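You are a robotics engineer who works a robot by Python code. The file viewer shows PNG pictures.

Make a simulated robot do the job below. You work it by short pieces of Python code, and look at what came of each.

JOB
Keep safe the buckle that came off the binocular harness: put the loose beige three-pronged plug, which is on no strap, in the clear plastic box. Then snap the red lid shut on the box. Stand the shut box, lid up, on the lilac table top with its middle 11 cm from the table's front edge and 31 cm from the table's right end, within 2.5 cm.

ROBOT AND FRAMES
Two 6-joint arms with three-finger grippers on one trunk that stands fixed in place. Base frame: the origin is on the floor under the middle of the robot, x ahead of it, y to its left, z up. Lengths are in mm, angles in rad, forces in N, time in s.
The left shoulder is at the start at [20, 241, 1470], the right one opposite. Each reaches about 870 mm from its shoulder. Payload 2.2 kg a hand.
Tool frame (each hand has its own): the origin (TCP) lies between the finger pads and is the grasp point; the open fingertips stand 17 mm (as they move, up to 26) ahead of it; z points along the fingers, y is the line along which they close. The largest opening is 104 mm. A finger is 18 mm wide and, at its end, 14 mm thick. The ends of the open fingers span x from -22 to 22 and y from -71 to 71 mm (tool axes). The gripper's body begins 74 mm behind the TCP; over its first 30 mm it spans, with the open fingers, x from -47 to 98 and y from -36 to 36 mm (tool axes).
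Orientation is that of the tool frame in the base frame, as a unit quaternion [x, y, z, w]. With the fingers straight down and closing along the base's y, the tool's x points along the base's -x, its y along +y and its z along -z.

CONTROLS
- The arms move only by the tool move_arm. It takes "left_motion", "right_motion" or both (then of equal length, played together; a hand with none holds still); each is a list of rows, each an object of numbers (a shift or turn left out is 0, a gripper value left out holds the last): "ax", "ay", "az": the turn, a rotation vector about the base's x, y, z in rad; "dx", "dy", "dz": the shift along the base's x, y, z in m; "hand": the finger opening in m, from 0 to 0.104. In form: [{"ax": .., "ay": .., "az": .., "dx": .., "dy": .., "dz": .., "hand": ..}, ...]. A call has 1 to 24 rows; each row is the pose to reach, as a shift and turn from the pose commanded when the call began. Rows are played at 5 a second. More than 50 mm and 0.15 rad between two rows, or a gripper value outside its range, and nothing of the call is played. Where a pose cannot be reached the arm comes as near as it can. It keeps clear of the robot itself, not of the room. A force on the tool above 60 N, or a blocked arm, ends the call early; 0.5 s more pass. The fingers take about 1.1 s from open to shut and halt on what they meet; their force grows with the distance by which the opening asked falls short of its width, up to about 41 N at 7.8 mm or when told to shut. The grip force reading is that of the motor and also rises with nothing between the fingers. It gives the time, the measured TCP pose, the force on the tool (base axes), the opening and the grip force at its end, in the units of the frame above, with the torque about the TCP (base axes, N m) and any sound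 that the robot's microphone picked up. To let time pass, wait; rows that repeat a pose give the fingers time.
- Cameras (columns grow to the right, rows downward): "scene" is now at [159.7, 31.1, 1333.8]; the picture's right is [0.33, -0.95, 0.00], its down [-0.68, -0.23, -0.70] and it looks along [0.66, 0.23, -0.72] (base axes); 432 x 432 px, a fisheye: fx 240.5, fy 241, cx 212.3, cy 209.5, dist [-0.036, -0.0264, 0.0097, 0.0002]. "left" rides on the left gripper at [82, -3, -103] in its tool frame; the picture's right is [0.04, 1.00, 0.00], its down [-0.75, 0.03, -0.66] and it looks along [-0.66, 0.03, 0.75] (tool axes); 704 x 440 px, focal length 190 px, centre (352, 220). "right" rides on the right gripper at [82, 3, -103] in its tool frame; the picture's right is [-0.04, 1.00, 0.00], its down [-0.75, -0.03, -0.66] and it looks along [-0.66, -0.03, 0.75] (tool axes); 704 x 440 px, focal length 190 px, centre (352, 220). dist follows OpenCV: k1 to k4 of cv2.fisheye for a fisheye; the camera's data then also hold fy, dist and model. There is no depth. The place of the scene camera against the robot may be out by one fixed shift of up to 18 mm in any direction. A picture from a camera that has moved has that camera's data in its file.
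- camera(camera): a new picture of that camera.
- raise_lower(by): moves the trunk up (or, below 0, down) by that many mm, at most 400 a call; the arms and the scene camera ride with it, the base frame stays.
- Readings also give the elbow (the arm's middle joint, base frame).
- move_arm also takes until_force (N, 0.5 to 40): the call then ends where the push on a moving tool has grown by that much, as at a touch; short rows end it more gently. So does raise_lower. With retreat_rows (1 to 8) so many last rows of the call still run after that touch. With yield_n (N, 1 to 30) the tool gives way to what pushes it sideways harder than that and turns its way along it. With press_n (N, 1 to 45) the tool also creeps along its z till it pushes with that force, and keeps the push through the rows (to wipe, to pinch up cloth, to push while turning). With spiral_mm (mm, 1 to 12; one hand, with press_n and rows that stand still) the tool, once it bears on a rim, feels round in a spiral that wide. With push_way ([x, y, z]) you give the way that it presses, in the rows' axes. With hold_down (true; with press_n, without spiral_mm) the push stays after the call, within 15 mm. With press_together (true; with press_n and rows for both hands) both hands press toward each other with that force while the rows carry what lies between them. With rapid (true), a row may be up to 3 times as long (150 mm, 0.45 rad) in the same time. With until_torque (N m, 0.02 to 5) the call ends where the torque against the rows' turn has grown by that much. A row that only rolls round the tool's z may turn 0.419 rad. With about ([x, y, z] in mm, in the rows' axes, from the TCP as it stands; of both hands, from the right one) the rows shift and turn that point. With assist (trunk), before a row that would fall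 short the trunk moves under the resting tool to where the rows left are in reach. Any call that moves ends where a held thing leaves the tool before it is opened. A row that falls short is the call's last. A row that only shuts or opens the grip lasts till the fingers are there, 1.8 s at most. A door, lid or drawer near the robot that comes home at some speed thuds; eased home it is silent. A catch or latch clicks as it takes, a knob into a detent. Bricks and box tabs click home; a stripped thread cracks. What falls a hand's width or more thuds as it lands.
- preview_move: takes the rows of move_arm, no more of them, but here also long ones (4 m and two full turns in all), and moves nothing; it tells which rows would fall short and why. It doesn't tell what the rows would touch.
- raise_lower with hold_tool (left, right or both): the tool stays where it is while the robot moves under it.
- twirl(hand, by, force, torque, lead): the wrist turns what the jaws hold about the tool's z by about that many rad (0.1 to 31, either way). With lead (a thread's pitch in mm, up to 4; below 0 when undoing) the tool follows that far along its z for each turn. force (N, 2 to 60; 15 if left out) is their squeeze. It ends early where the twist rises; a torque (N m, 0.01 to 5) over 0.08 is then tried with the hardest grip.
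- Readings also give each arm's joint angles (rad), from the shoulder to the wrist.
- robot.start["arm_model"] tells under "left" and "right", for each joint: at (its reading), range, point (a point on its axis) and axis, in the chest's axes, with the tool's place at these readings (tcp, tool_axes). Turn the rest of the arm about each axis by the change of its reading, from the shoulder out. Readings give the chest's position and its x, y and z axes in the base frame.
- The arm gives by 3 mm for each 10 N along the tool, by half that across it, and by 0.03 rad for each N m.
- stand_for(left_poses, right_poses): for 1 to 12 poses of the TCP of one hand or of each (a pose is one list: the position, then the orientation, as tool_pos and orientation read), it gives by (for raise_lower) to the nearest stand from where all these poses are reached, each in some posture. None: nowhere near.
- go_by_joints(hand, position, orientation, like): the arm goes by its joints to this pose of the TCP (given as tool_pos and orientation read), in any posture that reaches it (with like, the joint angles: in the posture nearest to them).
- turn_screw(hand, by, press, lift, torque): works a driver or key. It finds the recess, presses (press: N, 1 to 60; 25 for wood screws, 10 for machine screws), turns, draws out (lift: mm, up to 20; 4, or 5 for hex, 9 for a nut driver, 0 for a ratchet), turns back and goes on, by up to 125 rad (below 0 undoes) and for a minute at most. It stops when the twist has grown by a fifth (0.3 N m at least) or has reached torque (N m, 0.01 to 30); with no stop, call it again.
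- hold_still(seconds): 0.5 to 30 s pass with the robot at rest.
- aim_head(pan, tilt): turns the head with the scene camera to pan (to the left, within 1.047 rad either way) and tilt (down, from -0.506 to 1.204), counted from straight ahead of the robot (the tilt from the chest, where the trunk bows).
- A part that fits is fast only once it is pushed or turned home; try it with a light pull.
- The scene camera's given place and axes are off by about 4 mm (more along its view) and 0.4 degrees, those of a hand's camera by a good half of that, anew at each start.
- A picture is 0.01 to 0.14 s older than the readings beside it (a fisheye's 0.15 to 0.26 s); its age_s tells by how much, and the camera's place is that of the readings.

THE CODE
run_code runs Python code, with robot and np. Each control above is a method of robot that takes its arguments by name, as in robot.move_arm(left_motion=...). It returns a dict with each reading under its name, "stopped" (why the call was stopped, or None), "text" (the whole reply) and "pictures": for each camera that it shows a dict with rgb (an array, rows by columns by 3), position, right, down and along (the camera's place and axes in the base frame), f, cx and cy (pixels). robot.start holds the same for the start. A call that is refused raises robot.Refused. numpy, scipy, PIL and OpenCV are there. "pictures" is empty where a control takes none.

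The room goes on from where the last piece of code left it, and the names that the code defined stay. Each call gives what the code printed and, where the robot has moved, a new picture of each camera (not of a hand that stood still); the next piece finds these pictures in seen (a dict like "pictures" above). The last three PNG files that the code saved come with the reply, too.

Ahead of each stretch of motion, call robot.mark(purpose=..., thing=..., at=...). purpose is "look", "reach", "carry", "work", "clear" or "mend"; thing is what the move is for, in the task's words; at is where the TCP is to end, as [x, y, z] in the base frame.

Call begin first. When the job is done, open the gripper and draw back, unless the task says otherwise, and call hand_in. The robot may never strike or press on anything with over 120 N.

Request:
begin()

```text
The code runs in /workdir/runs/start0.
time: 0.0
left_tool_pos: [333.2, 384.2, 1218.1]
left_orientation: [0.0, 1.0, 0.0, 0.0]
left_contact_force: [-0.1, 0.0, 0.4]
left_torque: [0.01, 0.03, 0.0]
left_opening: 104.1
left_finger_force: 0.1
left_joint angles: [-0.445, 2.178, 0.0, 2.229, 1.761, -0.853, 0.73]
left_elbow: [129.8, 525.4, 1632.8]
right_tool_pos: [628.6, 1.9, 1362.3]
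right_orientation: [0.0, 1.0, 0.0, 0.0]
right_contact_force: [0.3, 0.5, -0.7]
right_torque: [0.01, -0.01, 0.0]
right_opening: 103.9
right_finger_force: 0.1
right_joint angles: [1.632, -0.377, 0.0, 0.218, 0.023, -1.843, 0.382]
right_elbow: [337.8, -117.2, 1519.1]
trunk travel left (down, up): [-662.0, 80.0]
chest position: [1.8, 0.4, 1469.8]
chest axes: [[1.0, 0.0004, -0.0018], [-0.0004, 1.0, -0.0002], [0.0018, 0.0002, 1.0]]
head pan, tilt: [0.333, 0.798]
at 0 s; pictures: scene, right, left
```

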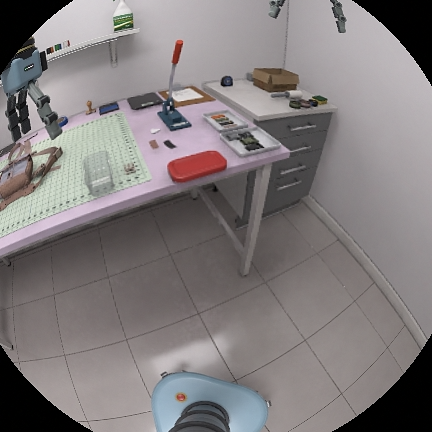

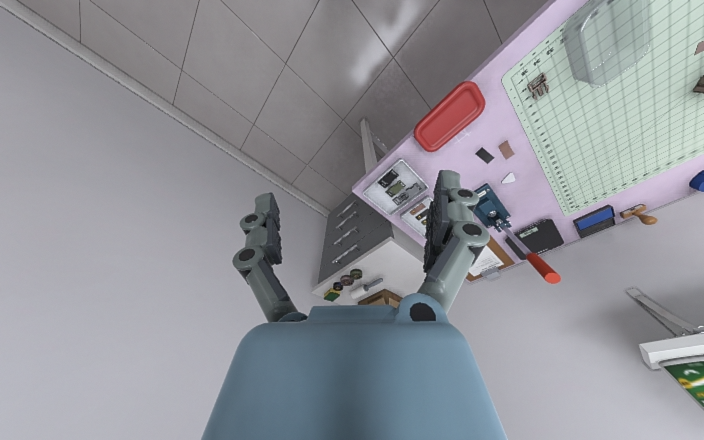

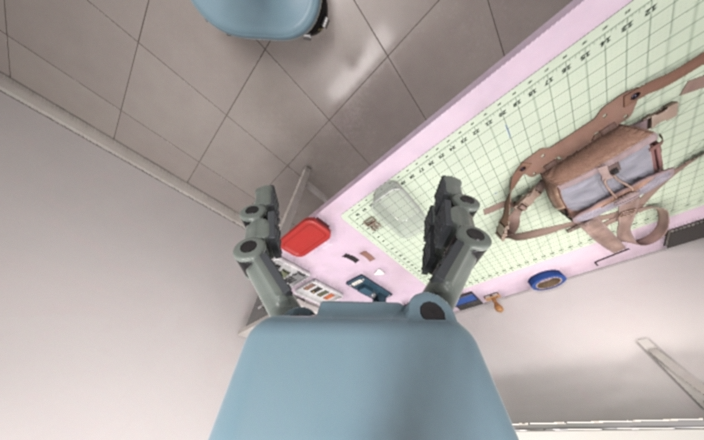

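```python
import numpy as np, cv2
from PIL import Image
print(robot.start.keys())
for k,p in robot.start['pictures'].items():
    print(k,{a:(b if a!='rgb' else b.shape) for a,b in p.items()})
print(robot.start['arm_model'])
P0=robot.start['pictures']
def crop(p,x0,y0,x1,y1,s,name):
    im=Image.fromarray(np.asarray(p['rgb']).astype(np.uint8)).crop((x0,y0,x1,y1)).resize(((x1-x0)*s,(y1-y0)*s),Image.BICUBIC)
    im.save(name)
crop(P0['scene'],0,40,320,280,4,'a.png')
crop(P0['right'],340,0,704,300,3,'b.png')
crop(P0['left'],240,120,560,330,4,'c.png')
```

```text
dict_keys(['stopped', 'text', 'time', 'left_tool_pos', 'left_orientation', 'left_contact_force', 'left_torque', 'left_opening', 'left_finger_force', 'left_joint angles', 'left_elbow', 'right_tool_pos', 'right_orientation', 'right_contact_force', 'right_torque', 'right_opening', 'right_finger_force', 'right_joint angles', 'right_elbow', 'trunk travel left (down, up)', 'chest position', 'chest axes', 'head pan, tilt', 'pictures', 'arm_model'])
scene {'position': array([ 159.7,   31.1, 1333.8]), 'right': array([ 3.268e-01, -9.451e-01,  1.000e-04]), 'down': array([-0.6764, -0.234 , -0.6984]), 'along': array([ 0.66  ,  0.2282, -0.7157]), 'f': 240.5, 'cx': 212.3, 'cy': 209.5, 'fy': 241.0, 'dist': array([-0.036 , -0.0264,  0.0097,  0.0002]), 'model': 'fisheye', 'age_s': 0.155, 'rgb': (432, 432, 3)}
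right {'position': array([ 547.7,    5.5, 1465.8]), 'right': array([ 4.080e-02,  9.992e-01, -8.000e-04]), 'down': array([ 0.7528, -0.0302,  0.6575]), 'along': array([ 0.657 , -0.0274, -0.7534]), 'f': 189.5, 'cx': 352.0, 'cy': 220.0, 'age_s': 0.049, 'rgb': (440, 704, 3)}
left {'position': array([ 251.9,  379.3, 1320.9]), 'right': array([-0.041 ,  0.9992, -0.0019]), 'down': array([0.7545, 0.0322, 0.6555]), 'along': array([ 0.655 ,  0.0256, -0.7552]), 'f': 189.5, 'cx': 352.0, 'cy': 220.0, 'age_s': 0.024, 'rgb': (440, 704, 3)}
{'left': {'at': [-0.44576, 2.1773, 0.0, 2.22948, 1.76051, -0.85416, 0.72955], 'range': [[-1.15192, 2.96706], [-0.40143, 2.56563], [0.0, 0.0], [0.03491, 2.51327], [-2.86234, 2.86234], [-2.00713, 2.00713], [-3.00197, 3.00197]], 'point': [[19.4, 169.9, 0.3], [19.4, 240.8, 0.3], [44.7, 325.4, 53.3], [131.1, 522.8, 163.8], [210.9, 491.6, 101.7], [332.3, 383.3, -39.5], [332.4, 383.3, -94.5]], 'axis': [[0.0, -1.0, -0.0002], [0.9025, 0.0001, -0.4308], [0.0, 0.0, 0.0], [-0.3539, 0.5702, -0.7414], [-0.5634, 0.5027, 0.6556], [-0.6664, -0.7456, -0.001], [-0.0018, 0.0003, 1.0]], 'slides': [False, False, False, False, False, False, False], 'tcp': [332.7, 383.2, -251.7], 'tool_axes': [[-1.0, -0.0002, -0.0018], [-0.0002, 1.0, -0.0003], [0.0018, -0.0003, -1.0]]}, 'right': {'at': [1.63153, -0.37699, 0.0, 0.21782, 0.02286, -1.84324, 0.38275], 'range': [[-1.15192, 2.96706], [-0.40143, 2.56563], [0.0, 0.0], [0.03491, 2.51327], [-2.86234, 2.86234], [-2.00713, 2.00713], [-3.00197, 3.00197]], 'point': [[19.4, -170.6, 0.2], [19.4, -241.5, 0.2], [114.9, -203.6, 6.1], [336.0, -115.2, 50.1], [434.5, -76.4, 48.3], [626.8, 1.0, 106.7], [627.0, 1.1, 51.7]], 'axis': [[0.0, -1.0, -0.0002], [0.0611, 0.0002, -0.9981], [0.0, 0.0, 0.0], [0.3674, -0.9298, 0.0223], [0.8929, 0.3593, 0.2712],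 [0.3732, -0.9277, 0.0003], [0.0022, 0.0005, -1.0]], 'slides': [False, False, False, False, False, False, False], 'tcp': [627.3, 1.2, -105.5], 'tool_axes': [[-1.0, 0.0002, -0.0022], [0.0002, 1.0, 0.0005], [0.0022, 0.0005, -1.0]]}}
at 0 s; pictures: a.png, b.png, c.png
```

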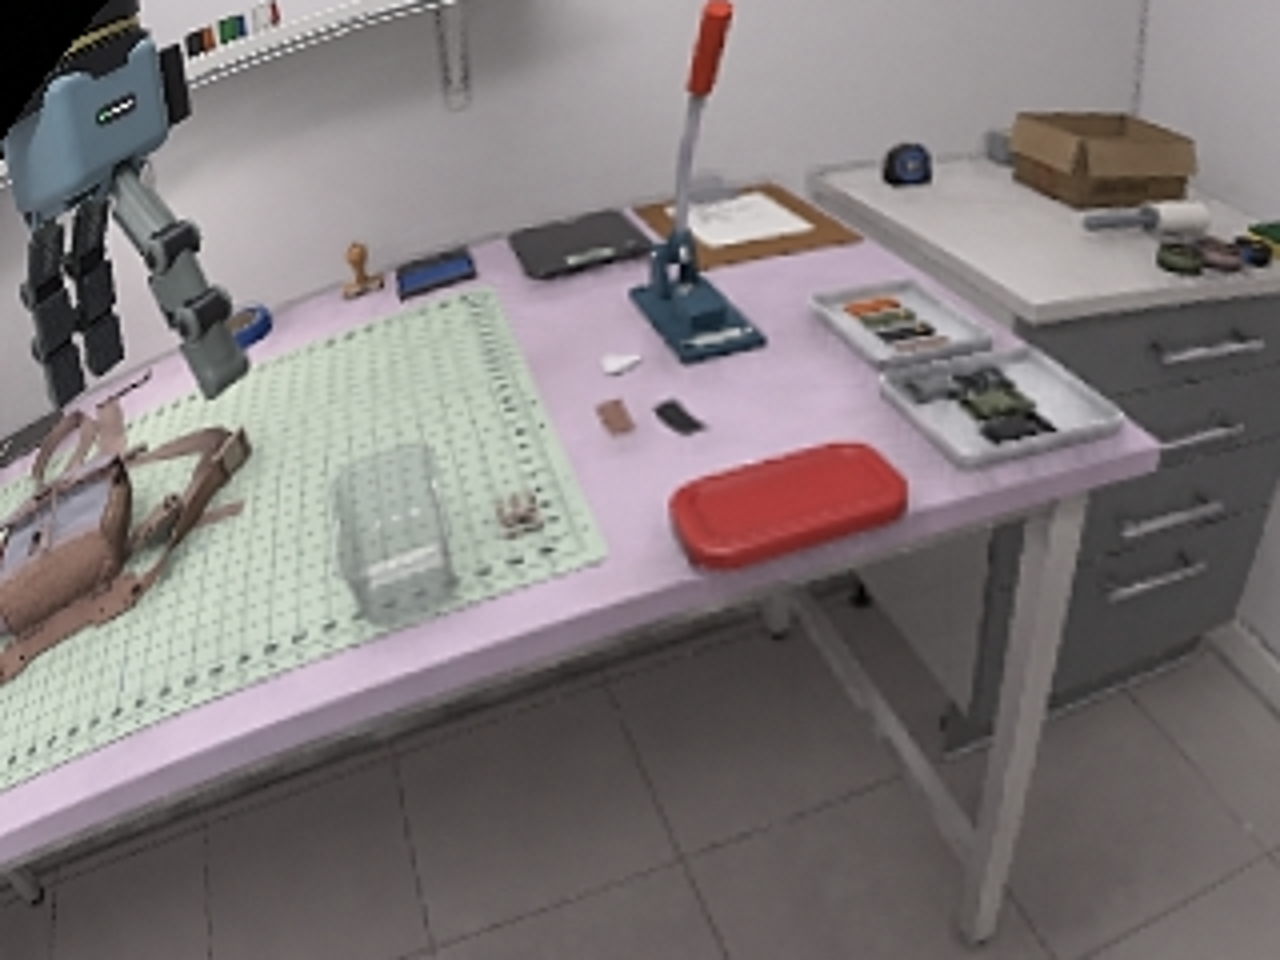

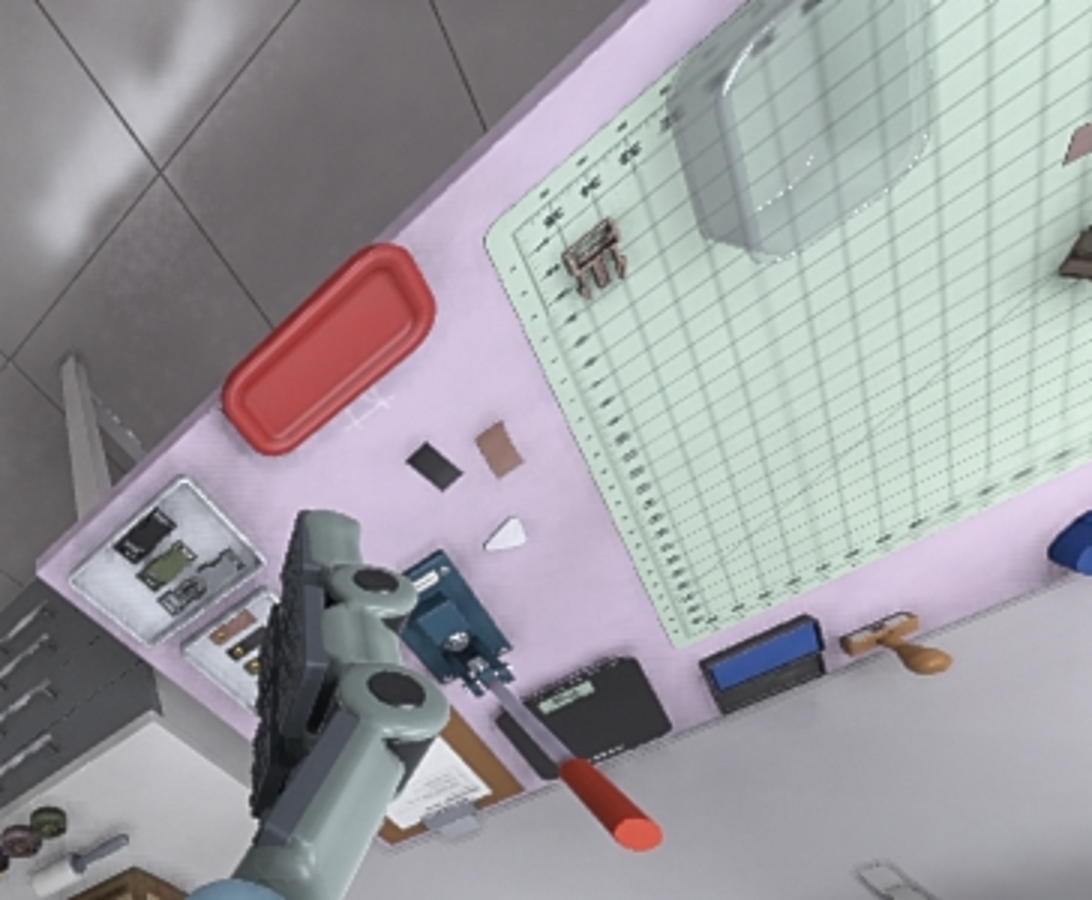

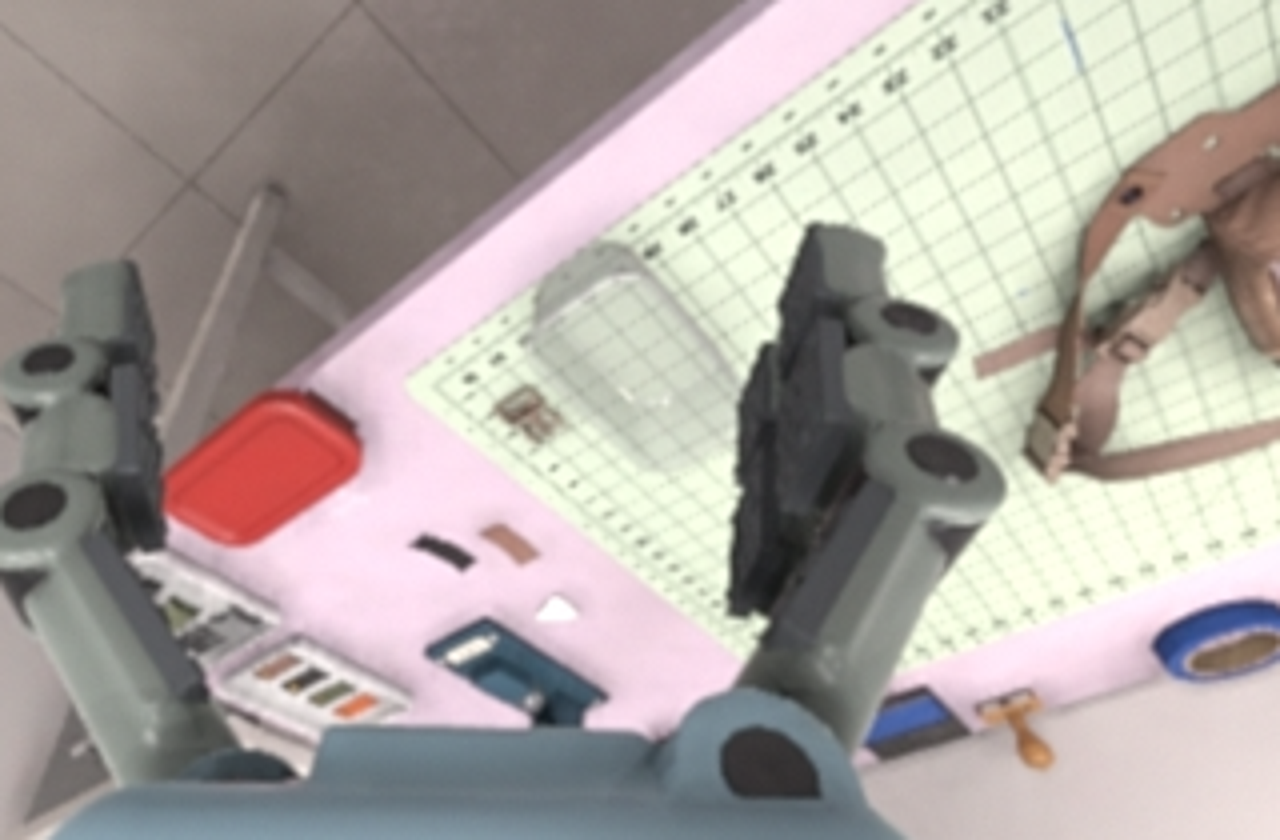

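```python
def ray(p,u,v):
    if p.get('model')=='fisheye':
        K=np.array([[p['f'],0,p['cx']],[0,p['fy'],p['cy']],[0,0,1]])
        xd=(u-p['cx'])/p['f']; yd=(v-p['cy'])/p['fy']; rd=np.hypot(xd,yd); th=rd
        k=p['dist']
        for _ in range(30):
            th=rd/(1+k[0]*th**2+k[1]*th**4+k[2]*th**6+k[3]*th**8)
        d=np.array([np.sin(th)*xd/rd,np.sin(th)*yd/rd,np.cos(th)])
    else:
        d=np.array([(u-p['cx'])/p['f'],(v-p['cy'])/p['f'],1.])
    w=d[0]*np.array(p['right'])+d[1]*np.array(p['down'])+d[2]*np.array(p['along'])
    return np.array(p['position'],float),w/np.linalg.norm(w)
def proj(p,X):
    X=np.asarray(X,float)-np.array(p['position'])
    x=X@np.array(p['right']);y=X@np.array(p['down']);z=X@np.array(p['along'])
    if p.get('model')=='fisheye':
        r=np.hypot(x,y);th=np.arctan2(r,z);k=p['dist']
        td=th*(1+k[0]*th**2+k[1]*th**4+k[2]*th**6+k[3]*th**8)
        return np.stack([p['cx']+p['f']*td*x/r,p['cy']+p['fy']*td*y/r],-1)
    z=np.where(z>1,z,np.nan)
    return np.stack([p['cx']+p['f']*x/z,p['cy']+p['f']*y/z],-1)
def tri(rs):
    A=np.zeros((3,3));b=np.zeros(3)
    for o,d in rs:
        M=np.eye(3)-np.outer(d,d);A+=M;b+=M@o
    X=np.linalg.solve(A,b)
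    return X,[round(float(np.linalg.norm(np.cross(X-o,d))),1) for o,d in rs]
def onz(p,u,v,z):
    o,d=ray(p,u,v);return o+d*(z-o[2])/d[2]
S=lambda x,y:ray(P0['scene'],x/4,y/4+40)
R_=lambda x,y:ray(P0['right'],x/3+340,y/3)
L_=lambda x,y:ray(P0['left'],x/4+240,y/4+120)
for n,s,r,l in [('mat',(603,560),(486,238),(408,380)),('plug',(518,514),(595,258),(527,415)),('white',(618,363),(507,536),(556,610)),('brown',(616,416),(499,449),(510,543)),('black',(679,417),(434,466),(444,552)),('lid',(790,497),(330,349),(261,470))]:
    print(n,tri([S(*s),R_(*r),L_(*l)]),tri([R_(*r),L_(*l)]))
```

```text
mat (array([603.00534493, 366.2777028 , 904.81307213]), [9.0, 6.3, 6.4]) (array([606.331553 , 365.2315565, 893.9682211]), [2.2, 2.2])
plug (array([619.23946235, 451.82146728, 917.95590636]), [8.9, 6.6, 4.7]) (array([622.9190783 , 452.18210726, 907.55931152]), [0.4, 0.4])
white (array([869.8382082 , 507.82408467, 914.08435188]), [9.0, 5.6, 5.6]) (array([875.9312026 , 508.51238038, 904.77963762]), [1.2, 1.2])
brown (array([773.65707521, 453.96105756, 913.7578256 ]), [9.8, 6.3, 6.3]) (array([779.14042799, 455.01548451, 902.20211299]), [0.8, 0.8])
black (array([788.44739229, 397.95271715, 913.24358308]), [9.5, 6.3, 5.9]) (array([794.02685952, 397.74501724, 902.36430356]), [0.7, 0.7])
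lid (array([675.6909213 , 253.42210968, 931.20985948]), [9.4, 4.6, 8.0]) (array([678.03899192, 253.42083535, 918.92645971]), [0.6, 0.6])
at 0 s; pictures: none, as the robot has not moved
```

```python
def ortho(p,z,o,ex,ey,W,H,s,name=None,grid=50):
    # image right = ex, image up = ey ; o bottom-left ; s px/mm
    us,vs=np.meshgrid((np.arange(int(W*s))+.5)/s,H-(np.arange(int(H*s))+.5)/s)
    X=np.stack([o[0]+us*ex[0]+vs*ey[0],o[1]+us*ex[1]+vs*ey[1],np.full_like(us,z)],-1)
    uv=np.nan_to_num(proj(p,X),nan=-10).astype(np.float32)
    im=cv2.remap(np.asarray(p['rgb']).astype(np.uint8),uv[...,0]-.5,uv[...,1]-.5,cv2.INTER_CUBIC)
    if name: Image.fromarray(im).save(name)
    return im
ZT=901
# table front edge, right end
for nm,f,pts in [('R',R_,[(38,570),(222,400),(385,243),(650,0)]),('L',L_,[(300,392),(530,205),(780,0)])]:
    for q in pts:
        o,d=f(*q);print(nm,q,(o+d*(ZT-o[2])/d[2]).round(1))
for q in [(38,570),(150,660),(245,735)]:
    o,d=R_(*q);print('end',q,(o+d*(ZT-o[2])/d[2]).round(1))
for k,n in [('right','a.png'),('left','b.png'),('scene','c.png')]:
    ortho(P0[k],ZT,(300,900),(0,-1),(1,0),1000,900,1.1,n)
```

```text
R (38, 570) [902.   -7.1 901. ]
R (222, 400) [722.4 173.3 901. ]
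R (385, 243) [607.  283.4 901. ]
R (650, 0) [483.4 410.  901. ]
L (300, 392) [613.  285.7 901. ]
L (530, 205) [459.3 436.3 901. ]
L (780, 0) [342.9 549.3 901. ]
end (38, 570) [902.   -7.1 901. ]
end (150, 660) [1046.3  135.1  901. ]
end (245, 735) [1200.9  290.   901. ]
at 0 s; pictures: a.png, b.png, c.png
```

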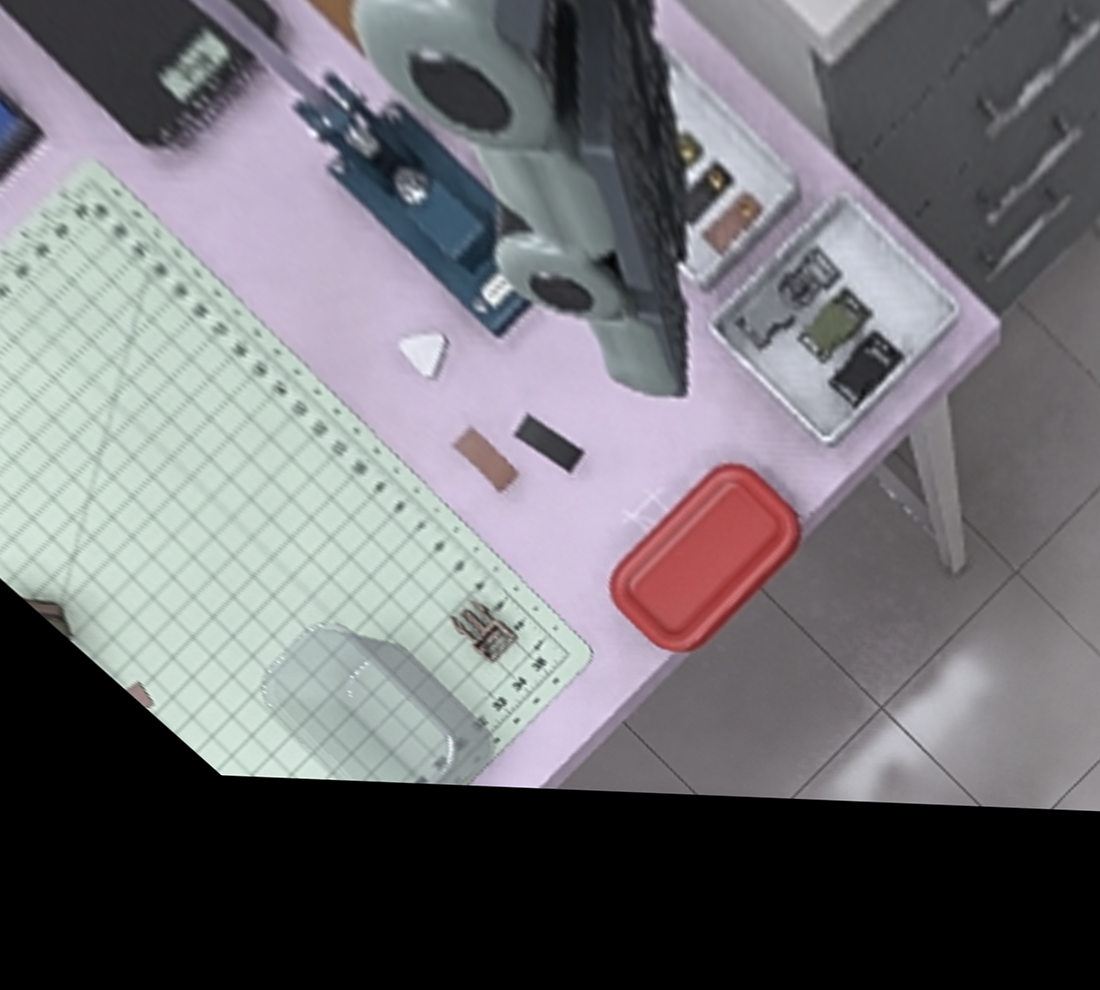

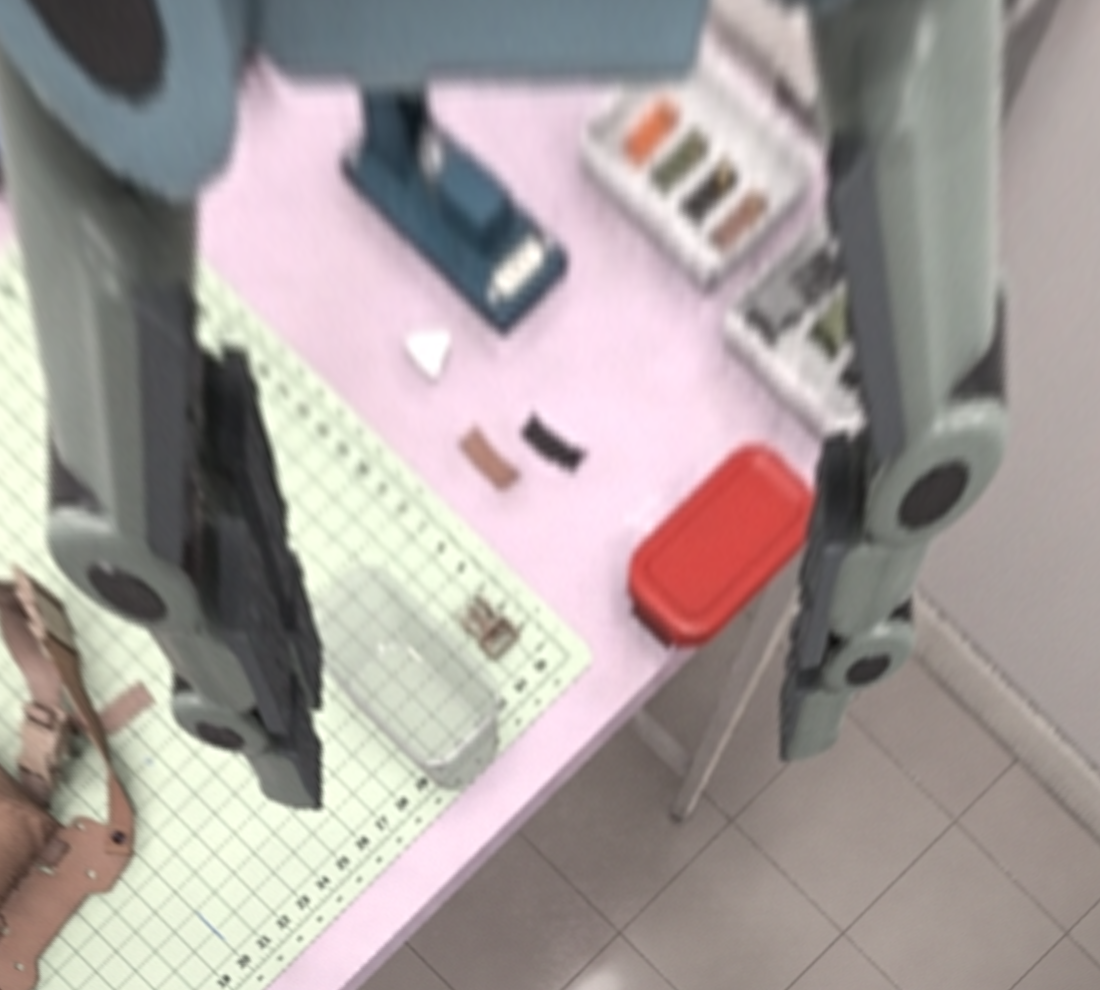

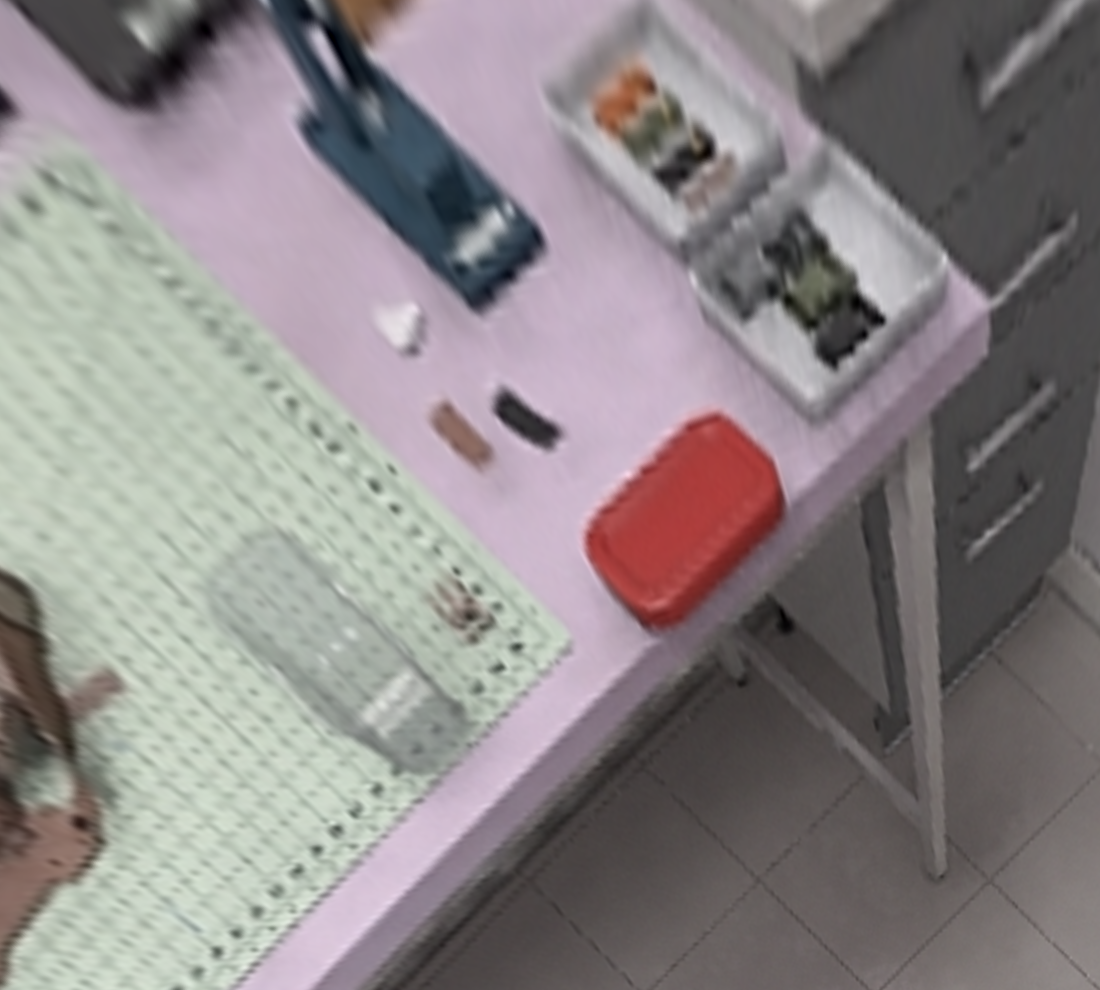

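```python
C=np.array([904.,-7.]); EA=np.array([.7071,-.7071]); EB=np.array([.7071,.7071])
def T(a,b,z=ZT): return np.array([*(C+a*EA+b*EB),z])
def Ti(X): d=np.asarray(X)[:2]-C; return np.array([d@EA,d@EB,X[2]])
def tview(p,z,a0,a1,b0,b1,s,name=None,g=20,draw=True):
    im=ortho(p,z,T(a0,b0)[:2],EA,EB,a1-a0,b1-b0,s).copy()
    if draw:
        for a in range(int(np.ceil(a0/g))*g,int(a1),g):
            x=int((a-a0)*s);cv2.line(im,(x,0),(x,8),(255,255,0),1);cv2.putText(im,str(a),(x-14,20),0,.35,(0,0,255),1)
            for b in range(int(np.ceil(b0/g))*g,int(b1),g):
                cv2.circle(im,(x,int((b1-b)*s)),1,(0,0,255),-1)
        for b in range(int(np.ceil(b0/g))*g,int(b1),g):
            y=int((b1-b)*s);cv2.putText(im,str(b),(0,y+4),0,.35,(0,0,255),1)
    if name: Image.fromarray(im).save(name)
    return im
tview(P0['right'],ZT,-720,20,-60,320,2,'a.png')
tview(P0['left'],ZT,-720,20,-60,320,2,'b.png')
crop(P0['right'],400,0,680,170,5,'c.png')
```

```text
at 0 s; pictures: a.png, b.png, c.png
```

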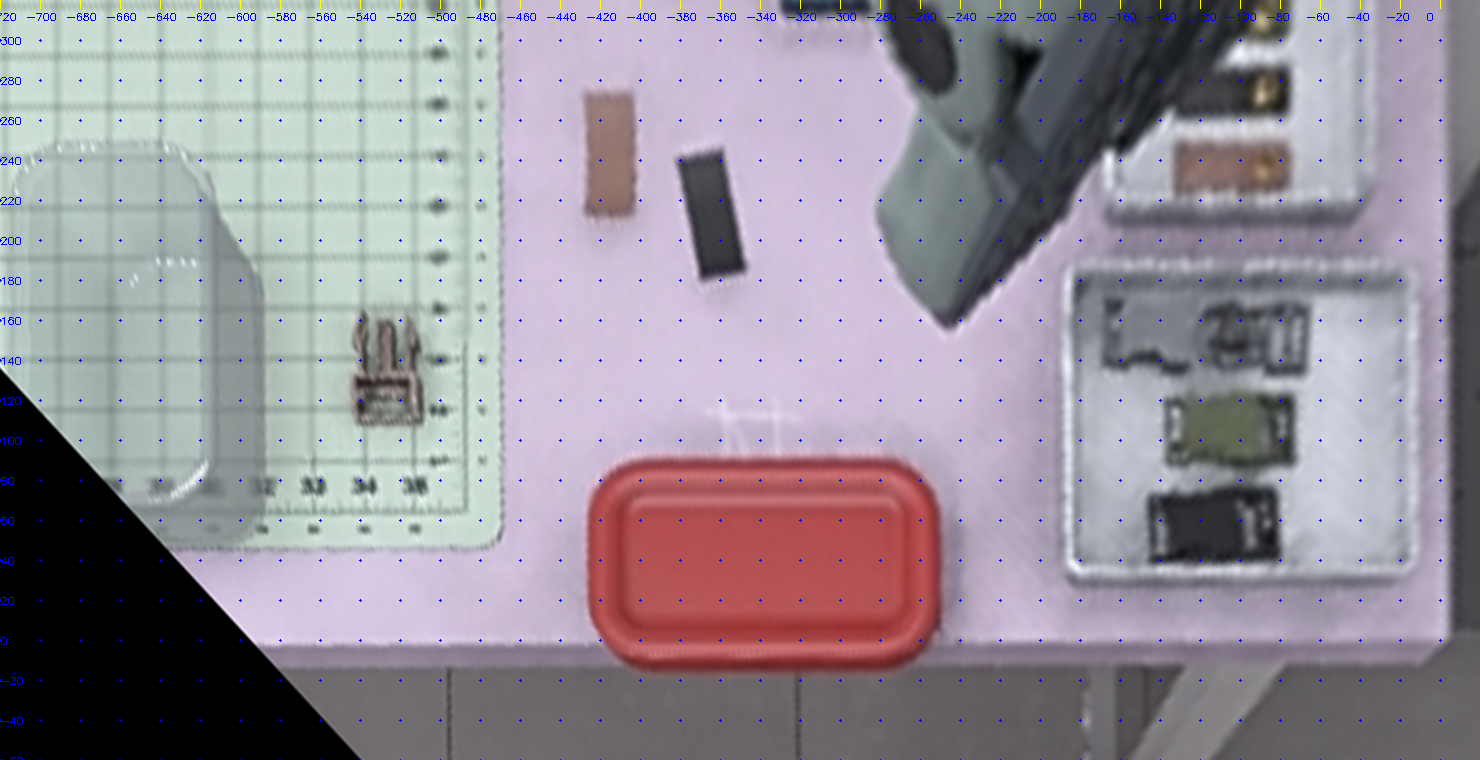

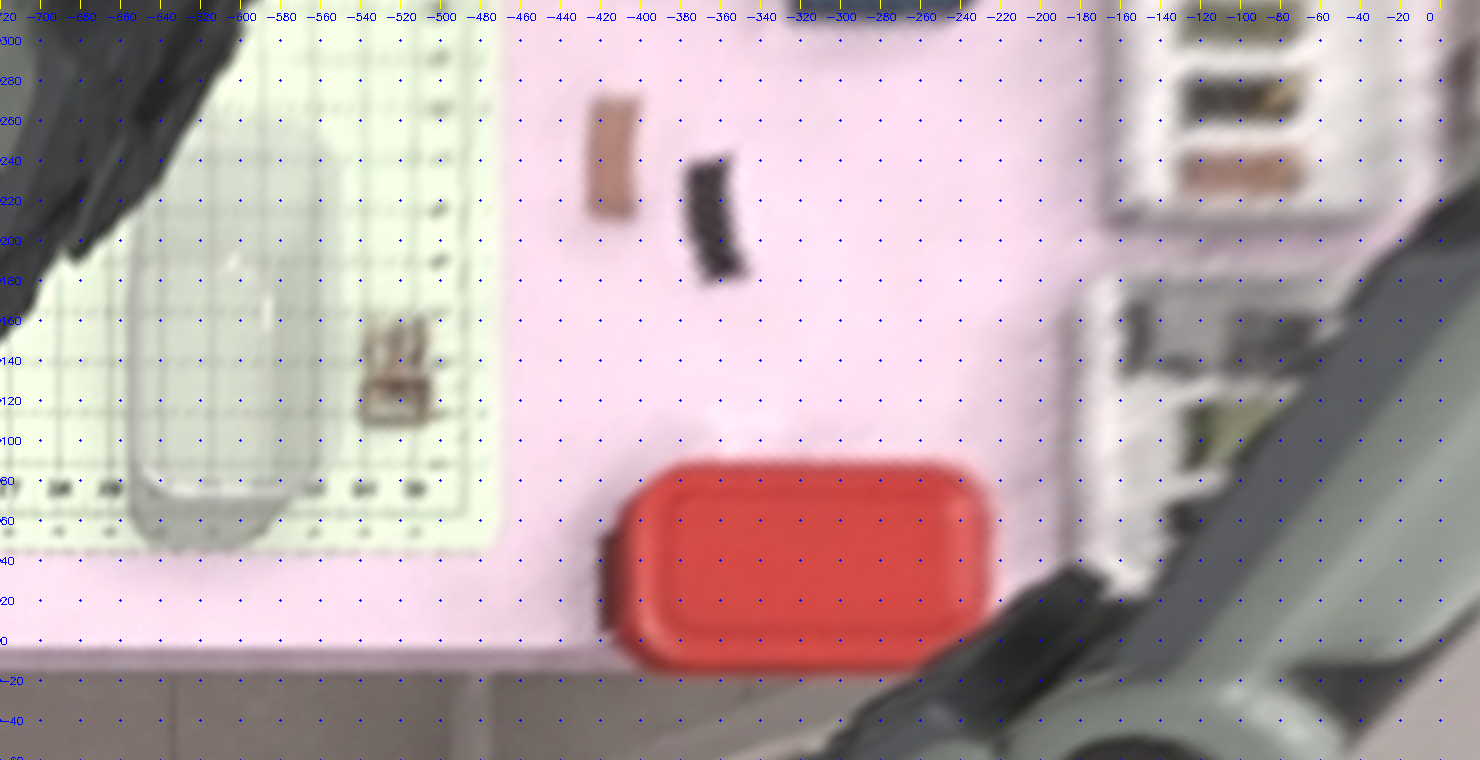

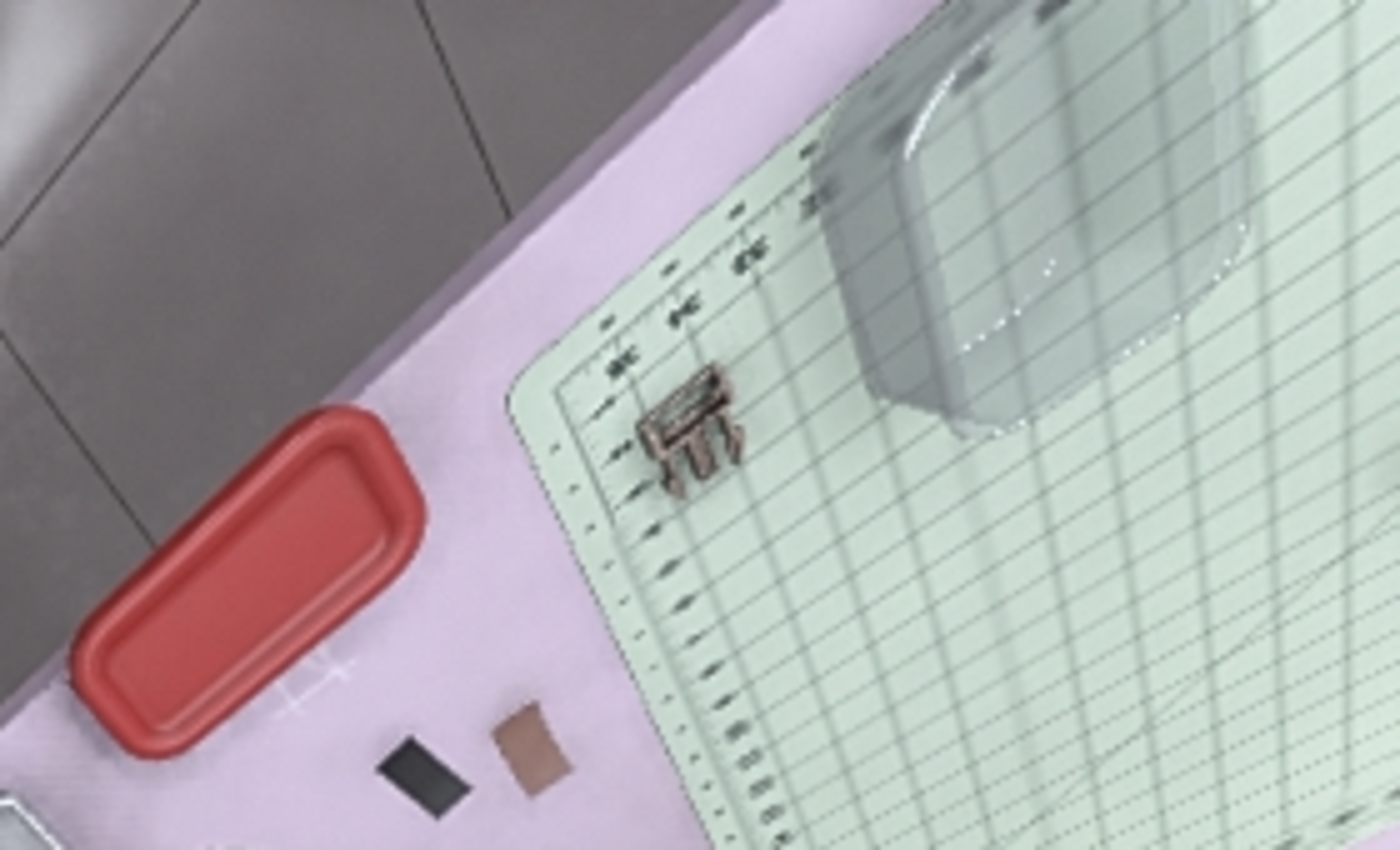

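```python
from scipy.spatial.transform import Rotation as Rot
EA3=np.array([*EA,0]);EB3=np.array([*EB,0]);EZ=np.array([0,0,1.])
def ori(z,y):
    z=np.array(z,float);z/=np.linalg.norm(z);y=np.array(y,float);y-=z*(y@z);y/=np.linalg.norm(y)
    return Rot.from_matrix(np.stack([np.cross(y,z),y,z],1))
def pose(p,R): return [*map(float,p),*map(float,R.as_quat())]
Rb=ori(-EZ,EB3); Ra=ori(-EZ,-EA3)
def tiltA(deg): t=np.radians(deg); return ori(-EZ*np.cos(t)+EB3*np.sin(t),-EA3)
def tiltB(deg): t=np.radians(deg); return ori(-EZ*np.cos(t)+EA3*np.sin(t),EB3)
tests={'plug':pose(T(-523,133,922),Rb),'plugup':pose(T(-523,133,1020),Rb),'inbox':pose(T(-622,130,925),Rb),'lid':pose(T(-335,30,920),Rb),'lidbox':pose(T(-622,130,980),Ra),
 'tgtB':pose(T(-310,110,950),Rb),'tgtA':pose(T(-310,110,950),Ra),'tgtB20':pose(T(-310,110,950),tiltB(20)),'tgtA30':pose(T(-310,110,950),tiltA(30))}
for k,v in tests.items():
    try:
        r=robot.stand_for(left_poses=[v]);print(k,r['text'])
    except Exception as e: print(k,e)
print(robot.stand_for(left_poses=[tests[k] for k in ['plug','plugup','inbox','lid','lidbox','tgtB']]))
```

```text
plug by: -300.0
plugup by: None
inbox by: -400.0
lid by: None
lidbox by: -300.0
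tgtB by: None
tgtA by: None
tgtB20 by: None
tgtA30 by: -500.0
{'stopped': None, 'text': 'by: None', 'by': None, 'pictures': {}}
at 0 s; pictures: scene
```

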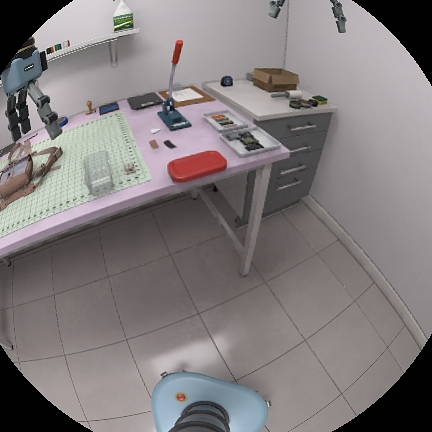

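```python
from scipy.optimize import least_squares
AM=robot.start['arm_model']
def fk(side,q,full=False):
    m=AM[side];R=np.eye(3);t=np.zeros(3);pts=[]
    for i in range(7):
        p=np.array(m['point'][i]);ax=np.array(m['axis'][i])
        pts.append(R@p+t)
        if np.linalg.norm(ax)<.5: continue
        Ri=Rot.from_rotvec(ax/np.linalg.norm(ax)*(q[i]-m['at'][i])).as_matrix()
        t=t+R@(p-Ri@p);R=R@Ri
    tcp=R@np.array(m['tcp'])+t;Rt=R@np.array(m['tool_axes']).T
    return (tcp,Rt,np.array(pts)) if full else (tcp,Rt)
def ik(side,p,R,chest,q0,CR=np.eye(3)):
    rg=np.array(AM[side]['range']);idx=[0,1,3,4,5,6]
    pl=CR.T@(np.array(p)-chest);Rl=CR.T@R.as_matrix()
    def f(x):
        q=np.zeros(7);q[idx]=x;t,Rt=fk(side,q)
        return np.r_[t-pl,200*Rot.from_matrix(Rt@Rl.T).as_rotvec()]
    x0=np.clip(np.array(q0)[idx],rg[idx,0]+1e-3,rg[idx,1]-1e-3)
    s=least_squares(f,x0,bounds=(rg[idx,0],rg[idx,1]))
    q=np.zeros(7);q[idx]=s.x
    return q,np.linalg.norm(s.fun)
def follow(side,p0,R0,q0,wps,chest,n=8):
    q=np.array(q0)
    for nm,p1,R1 in wps:
        rv=(R1*R0.inv()).as_rotvec();worst=0
        for s in np.linspace(0,1,n+1)[1:]:
            q,e=ik(side,p0+(p1-p0)*s,Rot.from_rotvec(rv*s)*R0,chest,q);worst=max(worst,e)
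        print(nm,q.round(2),'err',round(e,1),'worst',round(worst,1),'elbow',(fk(side,q,True)[2][3]+chest).round())
        p0,R0=p1,R1
    return q
qL=np.array(robot.start['left_joint angles']);pL=np.array(robot.start['left_tool_pos']);RL=Rot.from_quat(robot.start['left_orientation'])
for dz in [-100,-200,-320]:
    q,e=ik('left',pL,RL,np.array([1.8,.4,1469.8+dz]),qL if dz==-100 else q);print(dz,q.round(2),e,fk('left',q,True)[2][3].round())
ch=np.array([1.8,.4,1469.8-320])
follow('left',pL,RL,q,[('above plug',T(-523,133,1000),tiltB(8)),('plug',T(-523,133,922),Rb),('up',T(-523,133,1000),Rb),('overbox',T(-622,130,1000),Rb),('inbox',T(-622,130,925),Rb),('overbox',T(-622,130,1000),Rb),('overlid',T(-335,30,1000),tiltB(15)),('lid',T(-335,30,920),tiltB(15)),('overlid',T(-335,30,1000),tiltB(15)),('lidbox',T(-622,130,980),tiltA(15)),('boxgrip',T(-622,110,940),tiltA(45)),('tgt',T(-310,90,940),tiltA(45))],ch)
```

```text
-100 [-0.14  2.19  0.    2.22  2.01 -1.1   0.59] 1.3125150099334812e-13 [ 77. 520. 194.]
-200 [ 0.04  2.38  0.    2.11  2.31 -1.22  0.39] 2.794397537647334e-13 [ 41. 479. 249.]
-320 [ 0.14  2.57  0.    1.87  2.59 -1.44  0.16] 7.154520674747974 [ 10. 428. 290.]
above plug [-0.77  2.57  0.    1.28  2.86 -0.8  -1.07] err 60.4 worst 60.4 elbow [ 244.  428. 1335.]
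plug [-0.91  2.57  0.    1.27  2.86 -0.71 -1.09] err 74.9 worst 74.9 elbow [ 268.  428. 1302.]
up [-0.8   2.57  0.    1.23  2.86 -0.87 -1.09] err 74.6 worst 74.6 elbow [ 248.  428. 1330.]
overbox [-0.88  2.57  0.    1.04  2.78 -1.15 -1.1 ] err 7.0 worst 65.7 elbow [ 262.  428. 1310.]
inbox [-1.02  2.57  0.    1.05  2.82 -1.02 -1.12] err 5.0 worst 6.4 elbow [ 282.  428. 1276.]
overbox [-0.88  2.57  0.    1.04  2.78 -1.15 -1.1 ] err 7.0 worst 7.0 elbow [ 262.  428. 1310.]
overlid [-0.55  2.57  0.    1.85  2.86 -0.17 -0.94] err 186.2 worst 186.2 elbow [ 198.  428. 1379.]
lid [-0.68  2.57  0.    1.85  2.86 -0.07 -0.97] err 192.0 worst 192.0 elbow [ 227.  428. 1354.]
overlid [-0.55  2.57  0.    1.85  2.86 -0.17 -0.94] err 186.2 worst 190.8 elbow [ 198.  428. 1379.]
lidbox [-0.77  2.56  0.    1.35  2.43 -0.8   0.78] err 0.0 worst 153.3 elbow [ 242.  431. 1335.]
boxgrip [-0.75  2.54  0.    1.84  0.97 -0.67  2.21] err 0.0 worst 0.0 elbow [ 237.  435. 1337.]
tgt [-0.74  2.57  0.    1.78  0.04 -0.24  3.  ] err 225.7 worst 225.7 elbow [ 237.  428. 1343.]
at 0 s; pictures: none, as the robot has not moved
```

```python
def allik(side,p,R,chest,n=40,seed=0):
    rg=np.array(AM[side]['range']);rng=np.random.default_rng(seed);out=[]
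    for _ in range(n):
        q,e=ik(side,p,R,chest,rng.uniform(rg[:,0],rg[:,1]))
        if e<.5 and not any(np.abs(q-o).max()<.05 for o in out): out.append(q)
    return out
print('start',[q.round(2) for q in allik('left',pL,RL,np.array([1.8,.4,1469.8]))])
for dz in [-220,-270,-320]:
    ch=np.array([1.8,.4,1469.8+dz]);print('==',dz)
    for nm,p,R in [('above plug',T(-523,133,1000),tiltB(8)),('plug',T(-523,133,922),Rb),('overbox',T(-622,130,1000),Rb),('inbox',T(-622,130,925),Rb),('overlid',T(-335,30,1000),tiltB(15)),('lid',T(-335,30,920),tiltB(15)),('lidbox',T(-622,130,980),tiltA(15)),('boxgrip',T(-622,110,940),tiltA(45)),('tgt',T(-310,90,940),tiltA(45))]:
        print(nm,[list(q.round(2)) for q in allik('left',p,R,ch,14)])
```

```text
start [array([-0.44,  2.17,  0.  ,  2.23, -1.39,  0.87, -2.41]), array([-0.44,  2.17,  0.  ,  2.23,  1.75, -0.87,  0.73])]
== -220
above plug [[np.float64(1.1), np.float64(0.41), np.float64(0.0), np.float64(0.78), np.float64(0.32), np.float64(-1.84), np.float64(-1.05)], [np.float64(1.1), np.float64(0.41), np.float64(0.0), np.float64(0.78), np.float64(-2.82), np.float64(1.84), np.float64(2.09)]]
plug [[np.float64(1.13), np.float64(0.35), np.float64(0.0), np.float64(0.5), np.float64(0.15), np.float64(-1.65), np.float64(-1.09)]]
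overbox [[np.float64(0.94), np.float64(0.56), np.float64(0.0), np.float64(1.01), np.float64(0.35), np.float64(-2.01), np.float64(-1.1)], [np.float64(0.94), np.float64(0.56), np.float64(0.0), np.float64(1.01), np.float64(-2.79), np.float64(2.01), np.float64(2.04)]]
inbox [[np.float64(0.85), np.float64(0.54), np.float64(0.0), np.float64(0.94), np.float64(0.36), np.float64(-1.85), np.float64(-1.1)], [np.float64(0.85), np.float64(0.54), np.float64(0.0), np.float64(0.94), np.float64(-2.78), np.float64(1.85), np.float64(2.04)]]
overlid [[np.float64(1.11), np.float64(0.08), np.float64(0.0), np.float64(0.8), np.float64(0.24), np.float64(-1.74), np.float64(-0.8)]]
lid [[np.float64(1.05), np.float64(0.08), np.float64(0.0), np.float64(0.68), np.float64(0.24), np.float64(-1.55), np.float64(-0.83)]]
lidbox [[np.float64(0.72), np.float64(0.58), np.float64(0.0), np.float64(1.33), np.float64(-2.81), np.float64(1.87), np.float64(-2.57)], [np.float64(0.72), np.float64(0.58), np.float64(0.0), np.float64(1.33), np.float64(0.33), np.float64(-1.87), np.float64(0.57)], [np.float64(-0.98), np.float64(2.56), np.float64(0.0), np.float64(1.33), np.float64(-0.7), np.float64(0.6), np.float64(-2.34)], [np.float64(-0.98), np.float64(2.56), np.float64(0.0), np.float64(1.33), np.float64(2.44), np.float64(-0.6), np.float64(0.81)]]
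boxgrip [[np.float64(0.3), np.float64(0.53), np.float64(0.0), np.float64(1.74), np.float64(-0.01), np.float64(-1.47), np.float64(0.77)]]
tgt [[np.float64(1.01), np.float64(-0.12), np.float64(0.0), np.float64(0.64), np.float64(-0.69), np.float64(-1.17), np.float64(0.99)], [np.float64(1.01), np.float64(-0.12), np.float64(0.0), np.float64(0.64), np.float64(2.45), np.float64(1.17), np.float64(-2.16)]]
== -270
above plug [[np.float64(1.17), np.float64(0.41), np.float64(0.0), np.float64(0.79), np.float64(0.3), np.float64(-1.93), np.float64(-1.05)], [np.float64(1.17), np.float64(0.42), np.float64(0.0), np.float64(0.8), np.float64(-2.84), np.float64(1.93), np.float64(2.09)]]
plug [[np.float64(1.15), np.float64(0.36), np.float64(0.0), np.float64(0.61), np.float64(0.15), np.float64(-1.78), np.float64(-1.08)]]
overbox []
inbox [[np.float64(0.91), np.float64(0.55), np.float64(0.0), np.float64(1.0), np.float64(0.36), np.float64(-1.96), np.float64(-1.1)], [np.float64(0.91), np.float64(0.55), np.float64(0.0), np.float64(1.0), np.float64(-2.78), np.float64(1.96), np.float64(2.04)]]
overlid [[np.float64(1.19), np.float64(0.08), np.float64(0.0), np.float64(0.81), np.float64(0.24), np.float64(-1.82), np.float64(-0.78)]]
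lid [[np.float64(1.08), np.float64(0.08), np.float64(0.0), np.float64(0.77), np.float64(0.24), np.float64(-1.67), np.float64(-0.81)]]
lidbox [[np.float64(0.8), np.float64(0.59), np.float64(0.0), np.float64(1.35), np.float64(-2.82), np.float64(1.97), np.float64(-2.59)], [np.float64(0.8), np.float64(0.59), np.float64(0.0), np.float64(1.35), np.float64(0.32), np.float64(-1.97), np.float64(0.55)], [np.float64(-0.87), np.float64(2.55), np.float64(0.0), np.float64(1.35), np.float64(-0.72), np.float64(0.7), np.float64(-2.34)], [np.float64(-0.87), np.float64(2.55), np.float64(0.0), np.float64(1.35), np.float64(2.42), np.float64(-0.7), np.float64(0.8)]]
boxgrip [[np.float64(0.37), np.float64(0.57), np.float64(0.0), np.float64(1.8), np.float64(0.03), np.float64(-1.59), np.float64(0.75)]]
tgt [[np.float64(1.02), np.float64(-0.12), np.float64(0.0), np.float64(0.77), np.float64(-0.67), np.float64(-1.28), np.float64(0.9)], [np.float64(1.02), np.float64(-0.12), np.float64(0.0), np.float64(0.77), np.float64(2.48), np.float64(1.28), np.float64(-2.25)]]
== -320
above plug [[np.float64(1.27), np.float64(0.41), np.float64(0.0), np.float64(0.77), np.float64(0.27), np.float64(-2.0), np.float64(-1.06)]]
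plug [[np.float64(1.21), np.float64(0.36), np.float64(0.0), np.float64(0.66), np.float64(0.13), np.float64(-1.88), np.float64(-1.08)]]
overbox []
inbox []
overlid [[np.float64(1.28), np.float64(0.08), np.float64(0.0), np.float64(0.79), np.float64(0.23), np.float64(-1.89), np.float64(-0.77)]]
lid [[np.float64(1.14), np.float64(0.08), np.float64(0.0), np.float64(0.81), np.float64(0.24), np.float64(-1.77), np.float64(-0.79)]]
lidbox [[np.float64(-0.77), np.float64(2.56), np.float64(0.0), np.float64(1.35), np.float64(-0.71), np.float64(0.8), np.float64(-2.37)], [np.float64(-0.77), np.float64(2.56), np.float64(0.0), np.float64(1.35), np.float64(2.43), np.float64(-0.8), np.float64(0.78)]]
boxgrip [[np.float64(0.46), np.float64(0.6), np.float64(0.0), np.float64(1.84), np.float64(0.07), np.float64(-1.7), np.float64(0.71)], [np.float64(-0.75), np.float64(2.54), np.float64(0.0), np.float64(1.84), np.float64(0.97), np.float64(-0.67), np.float64(2.21)], [np.float64(-0.75), np.float64(2.54), np.float64(0.0), np.float64(1.84), np.float64(-2.18), np.float64(0.67), np.float64(-0.93)]]
tgt [[np.float64(1.07), np.float64(-0.12), np.float64(0.0), np.float64(0.83), np.float64(-0.65), np.float64(-1.38), np.float64(0.83)], [np.float64(1.07), np.float64(-0.12), np.float64(0.0), np.float64(0.84), np.float64(2.49), np.float64(1.38), np.float64(-2.31)]]
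at 0 s; pictures: none, as the robot has not moved
```

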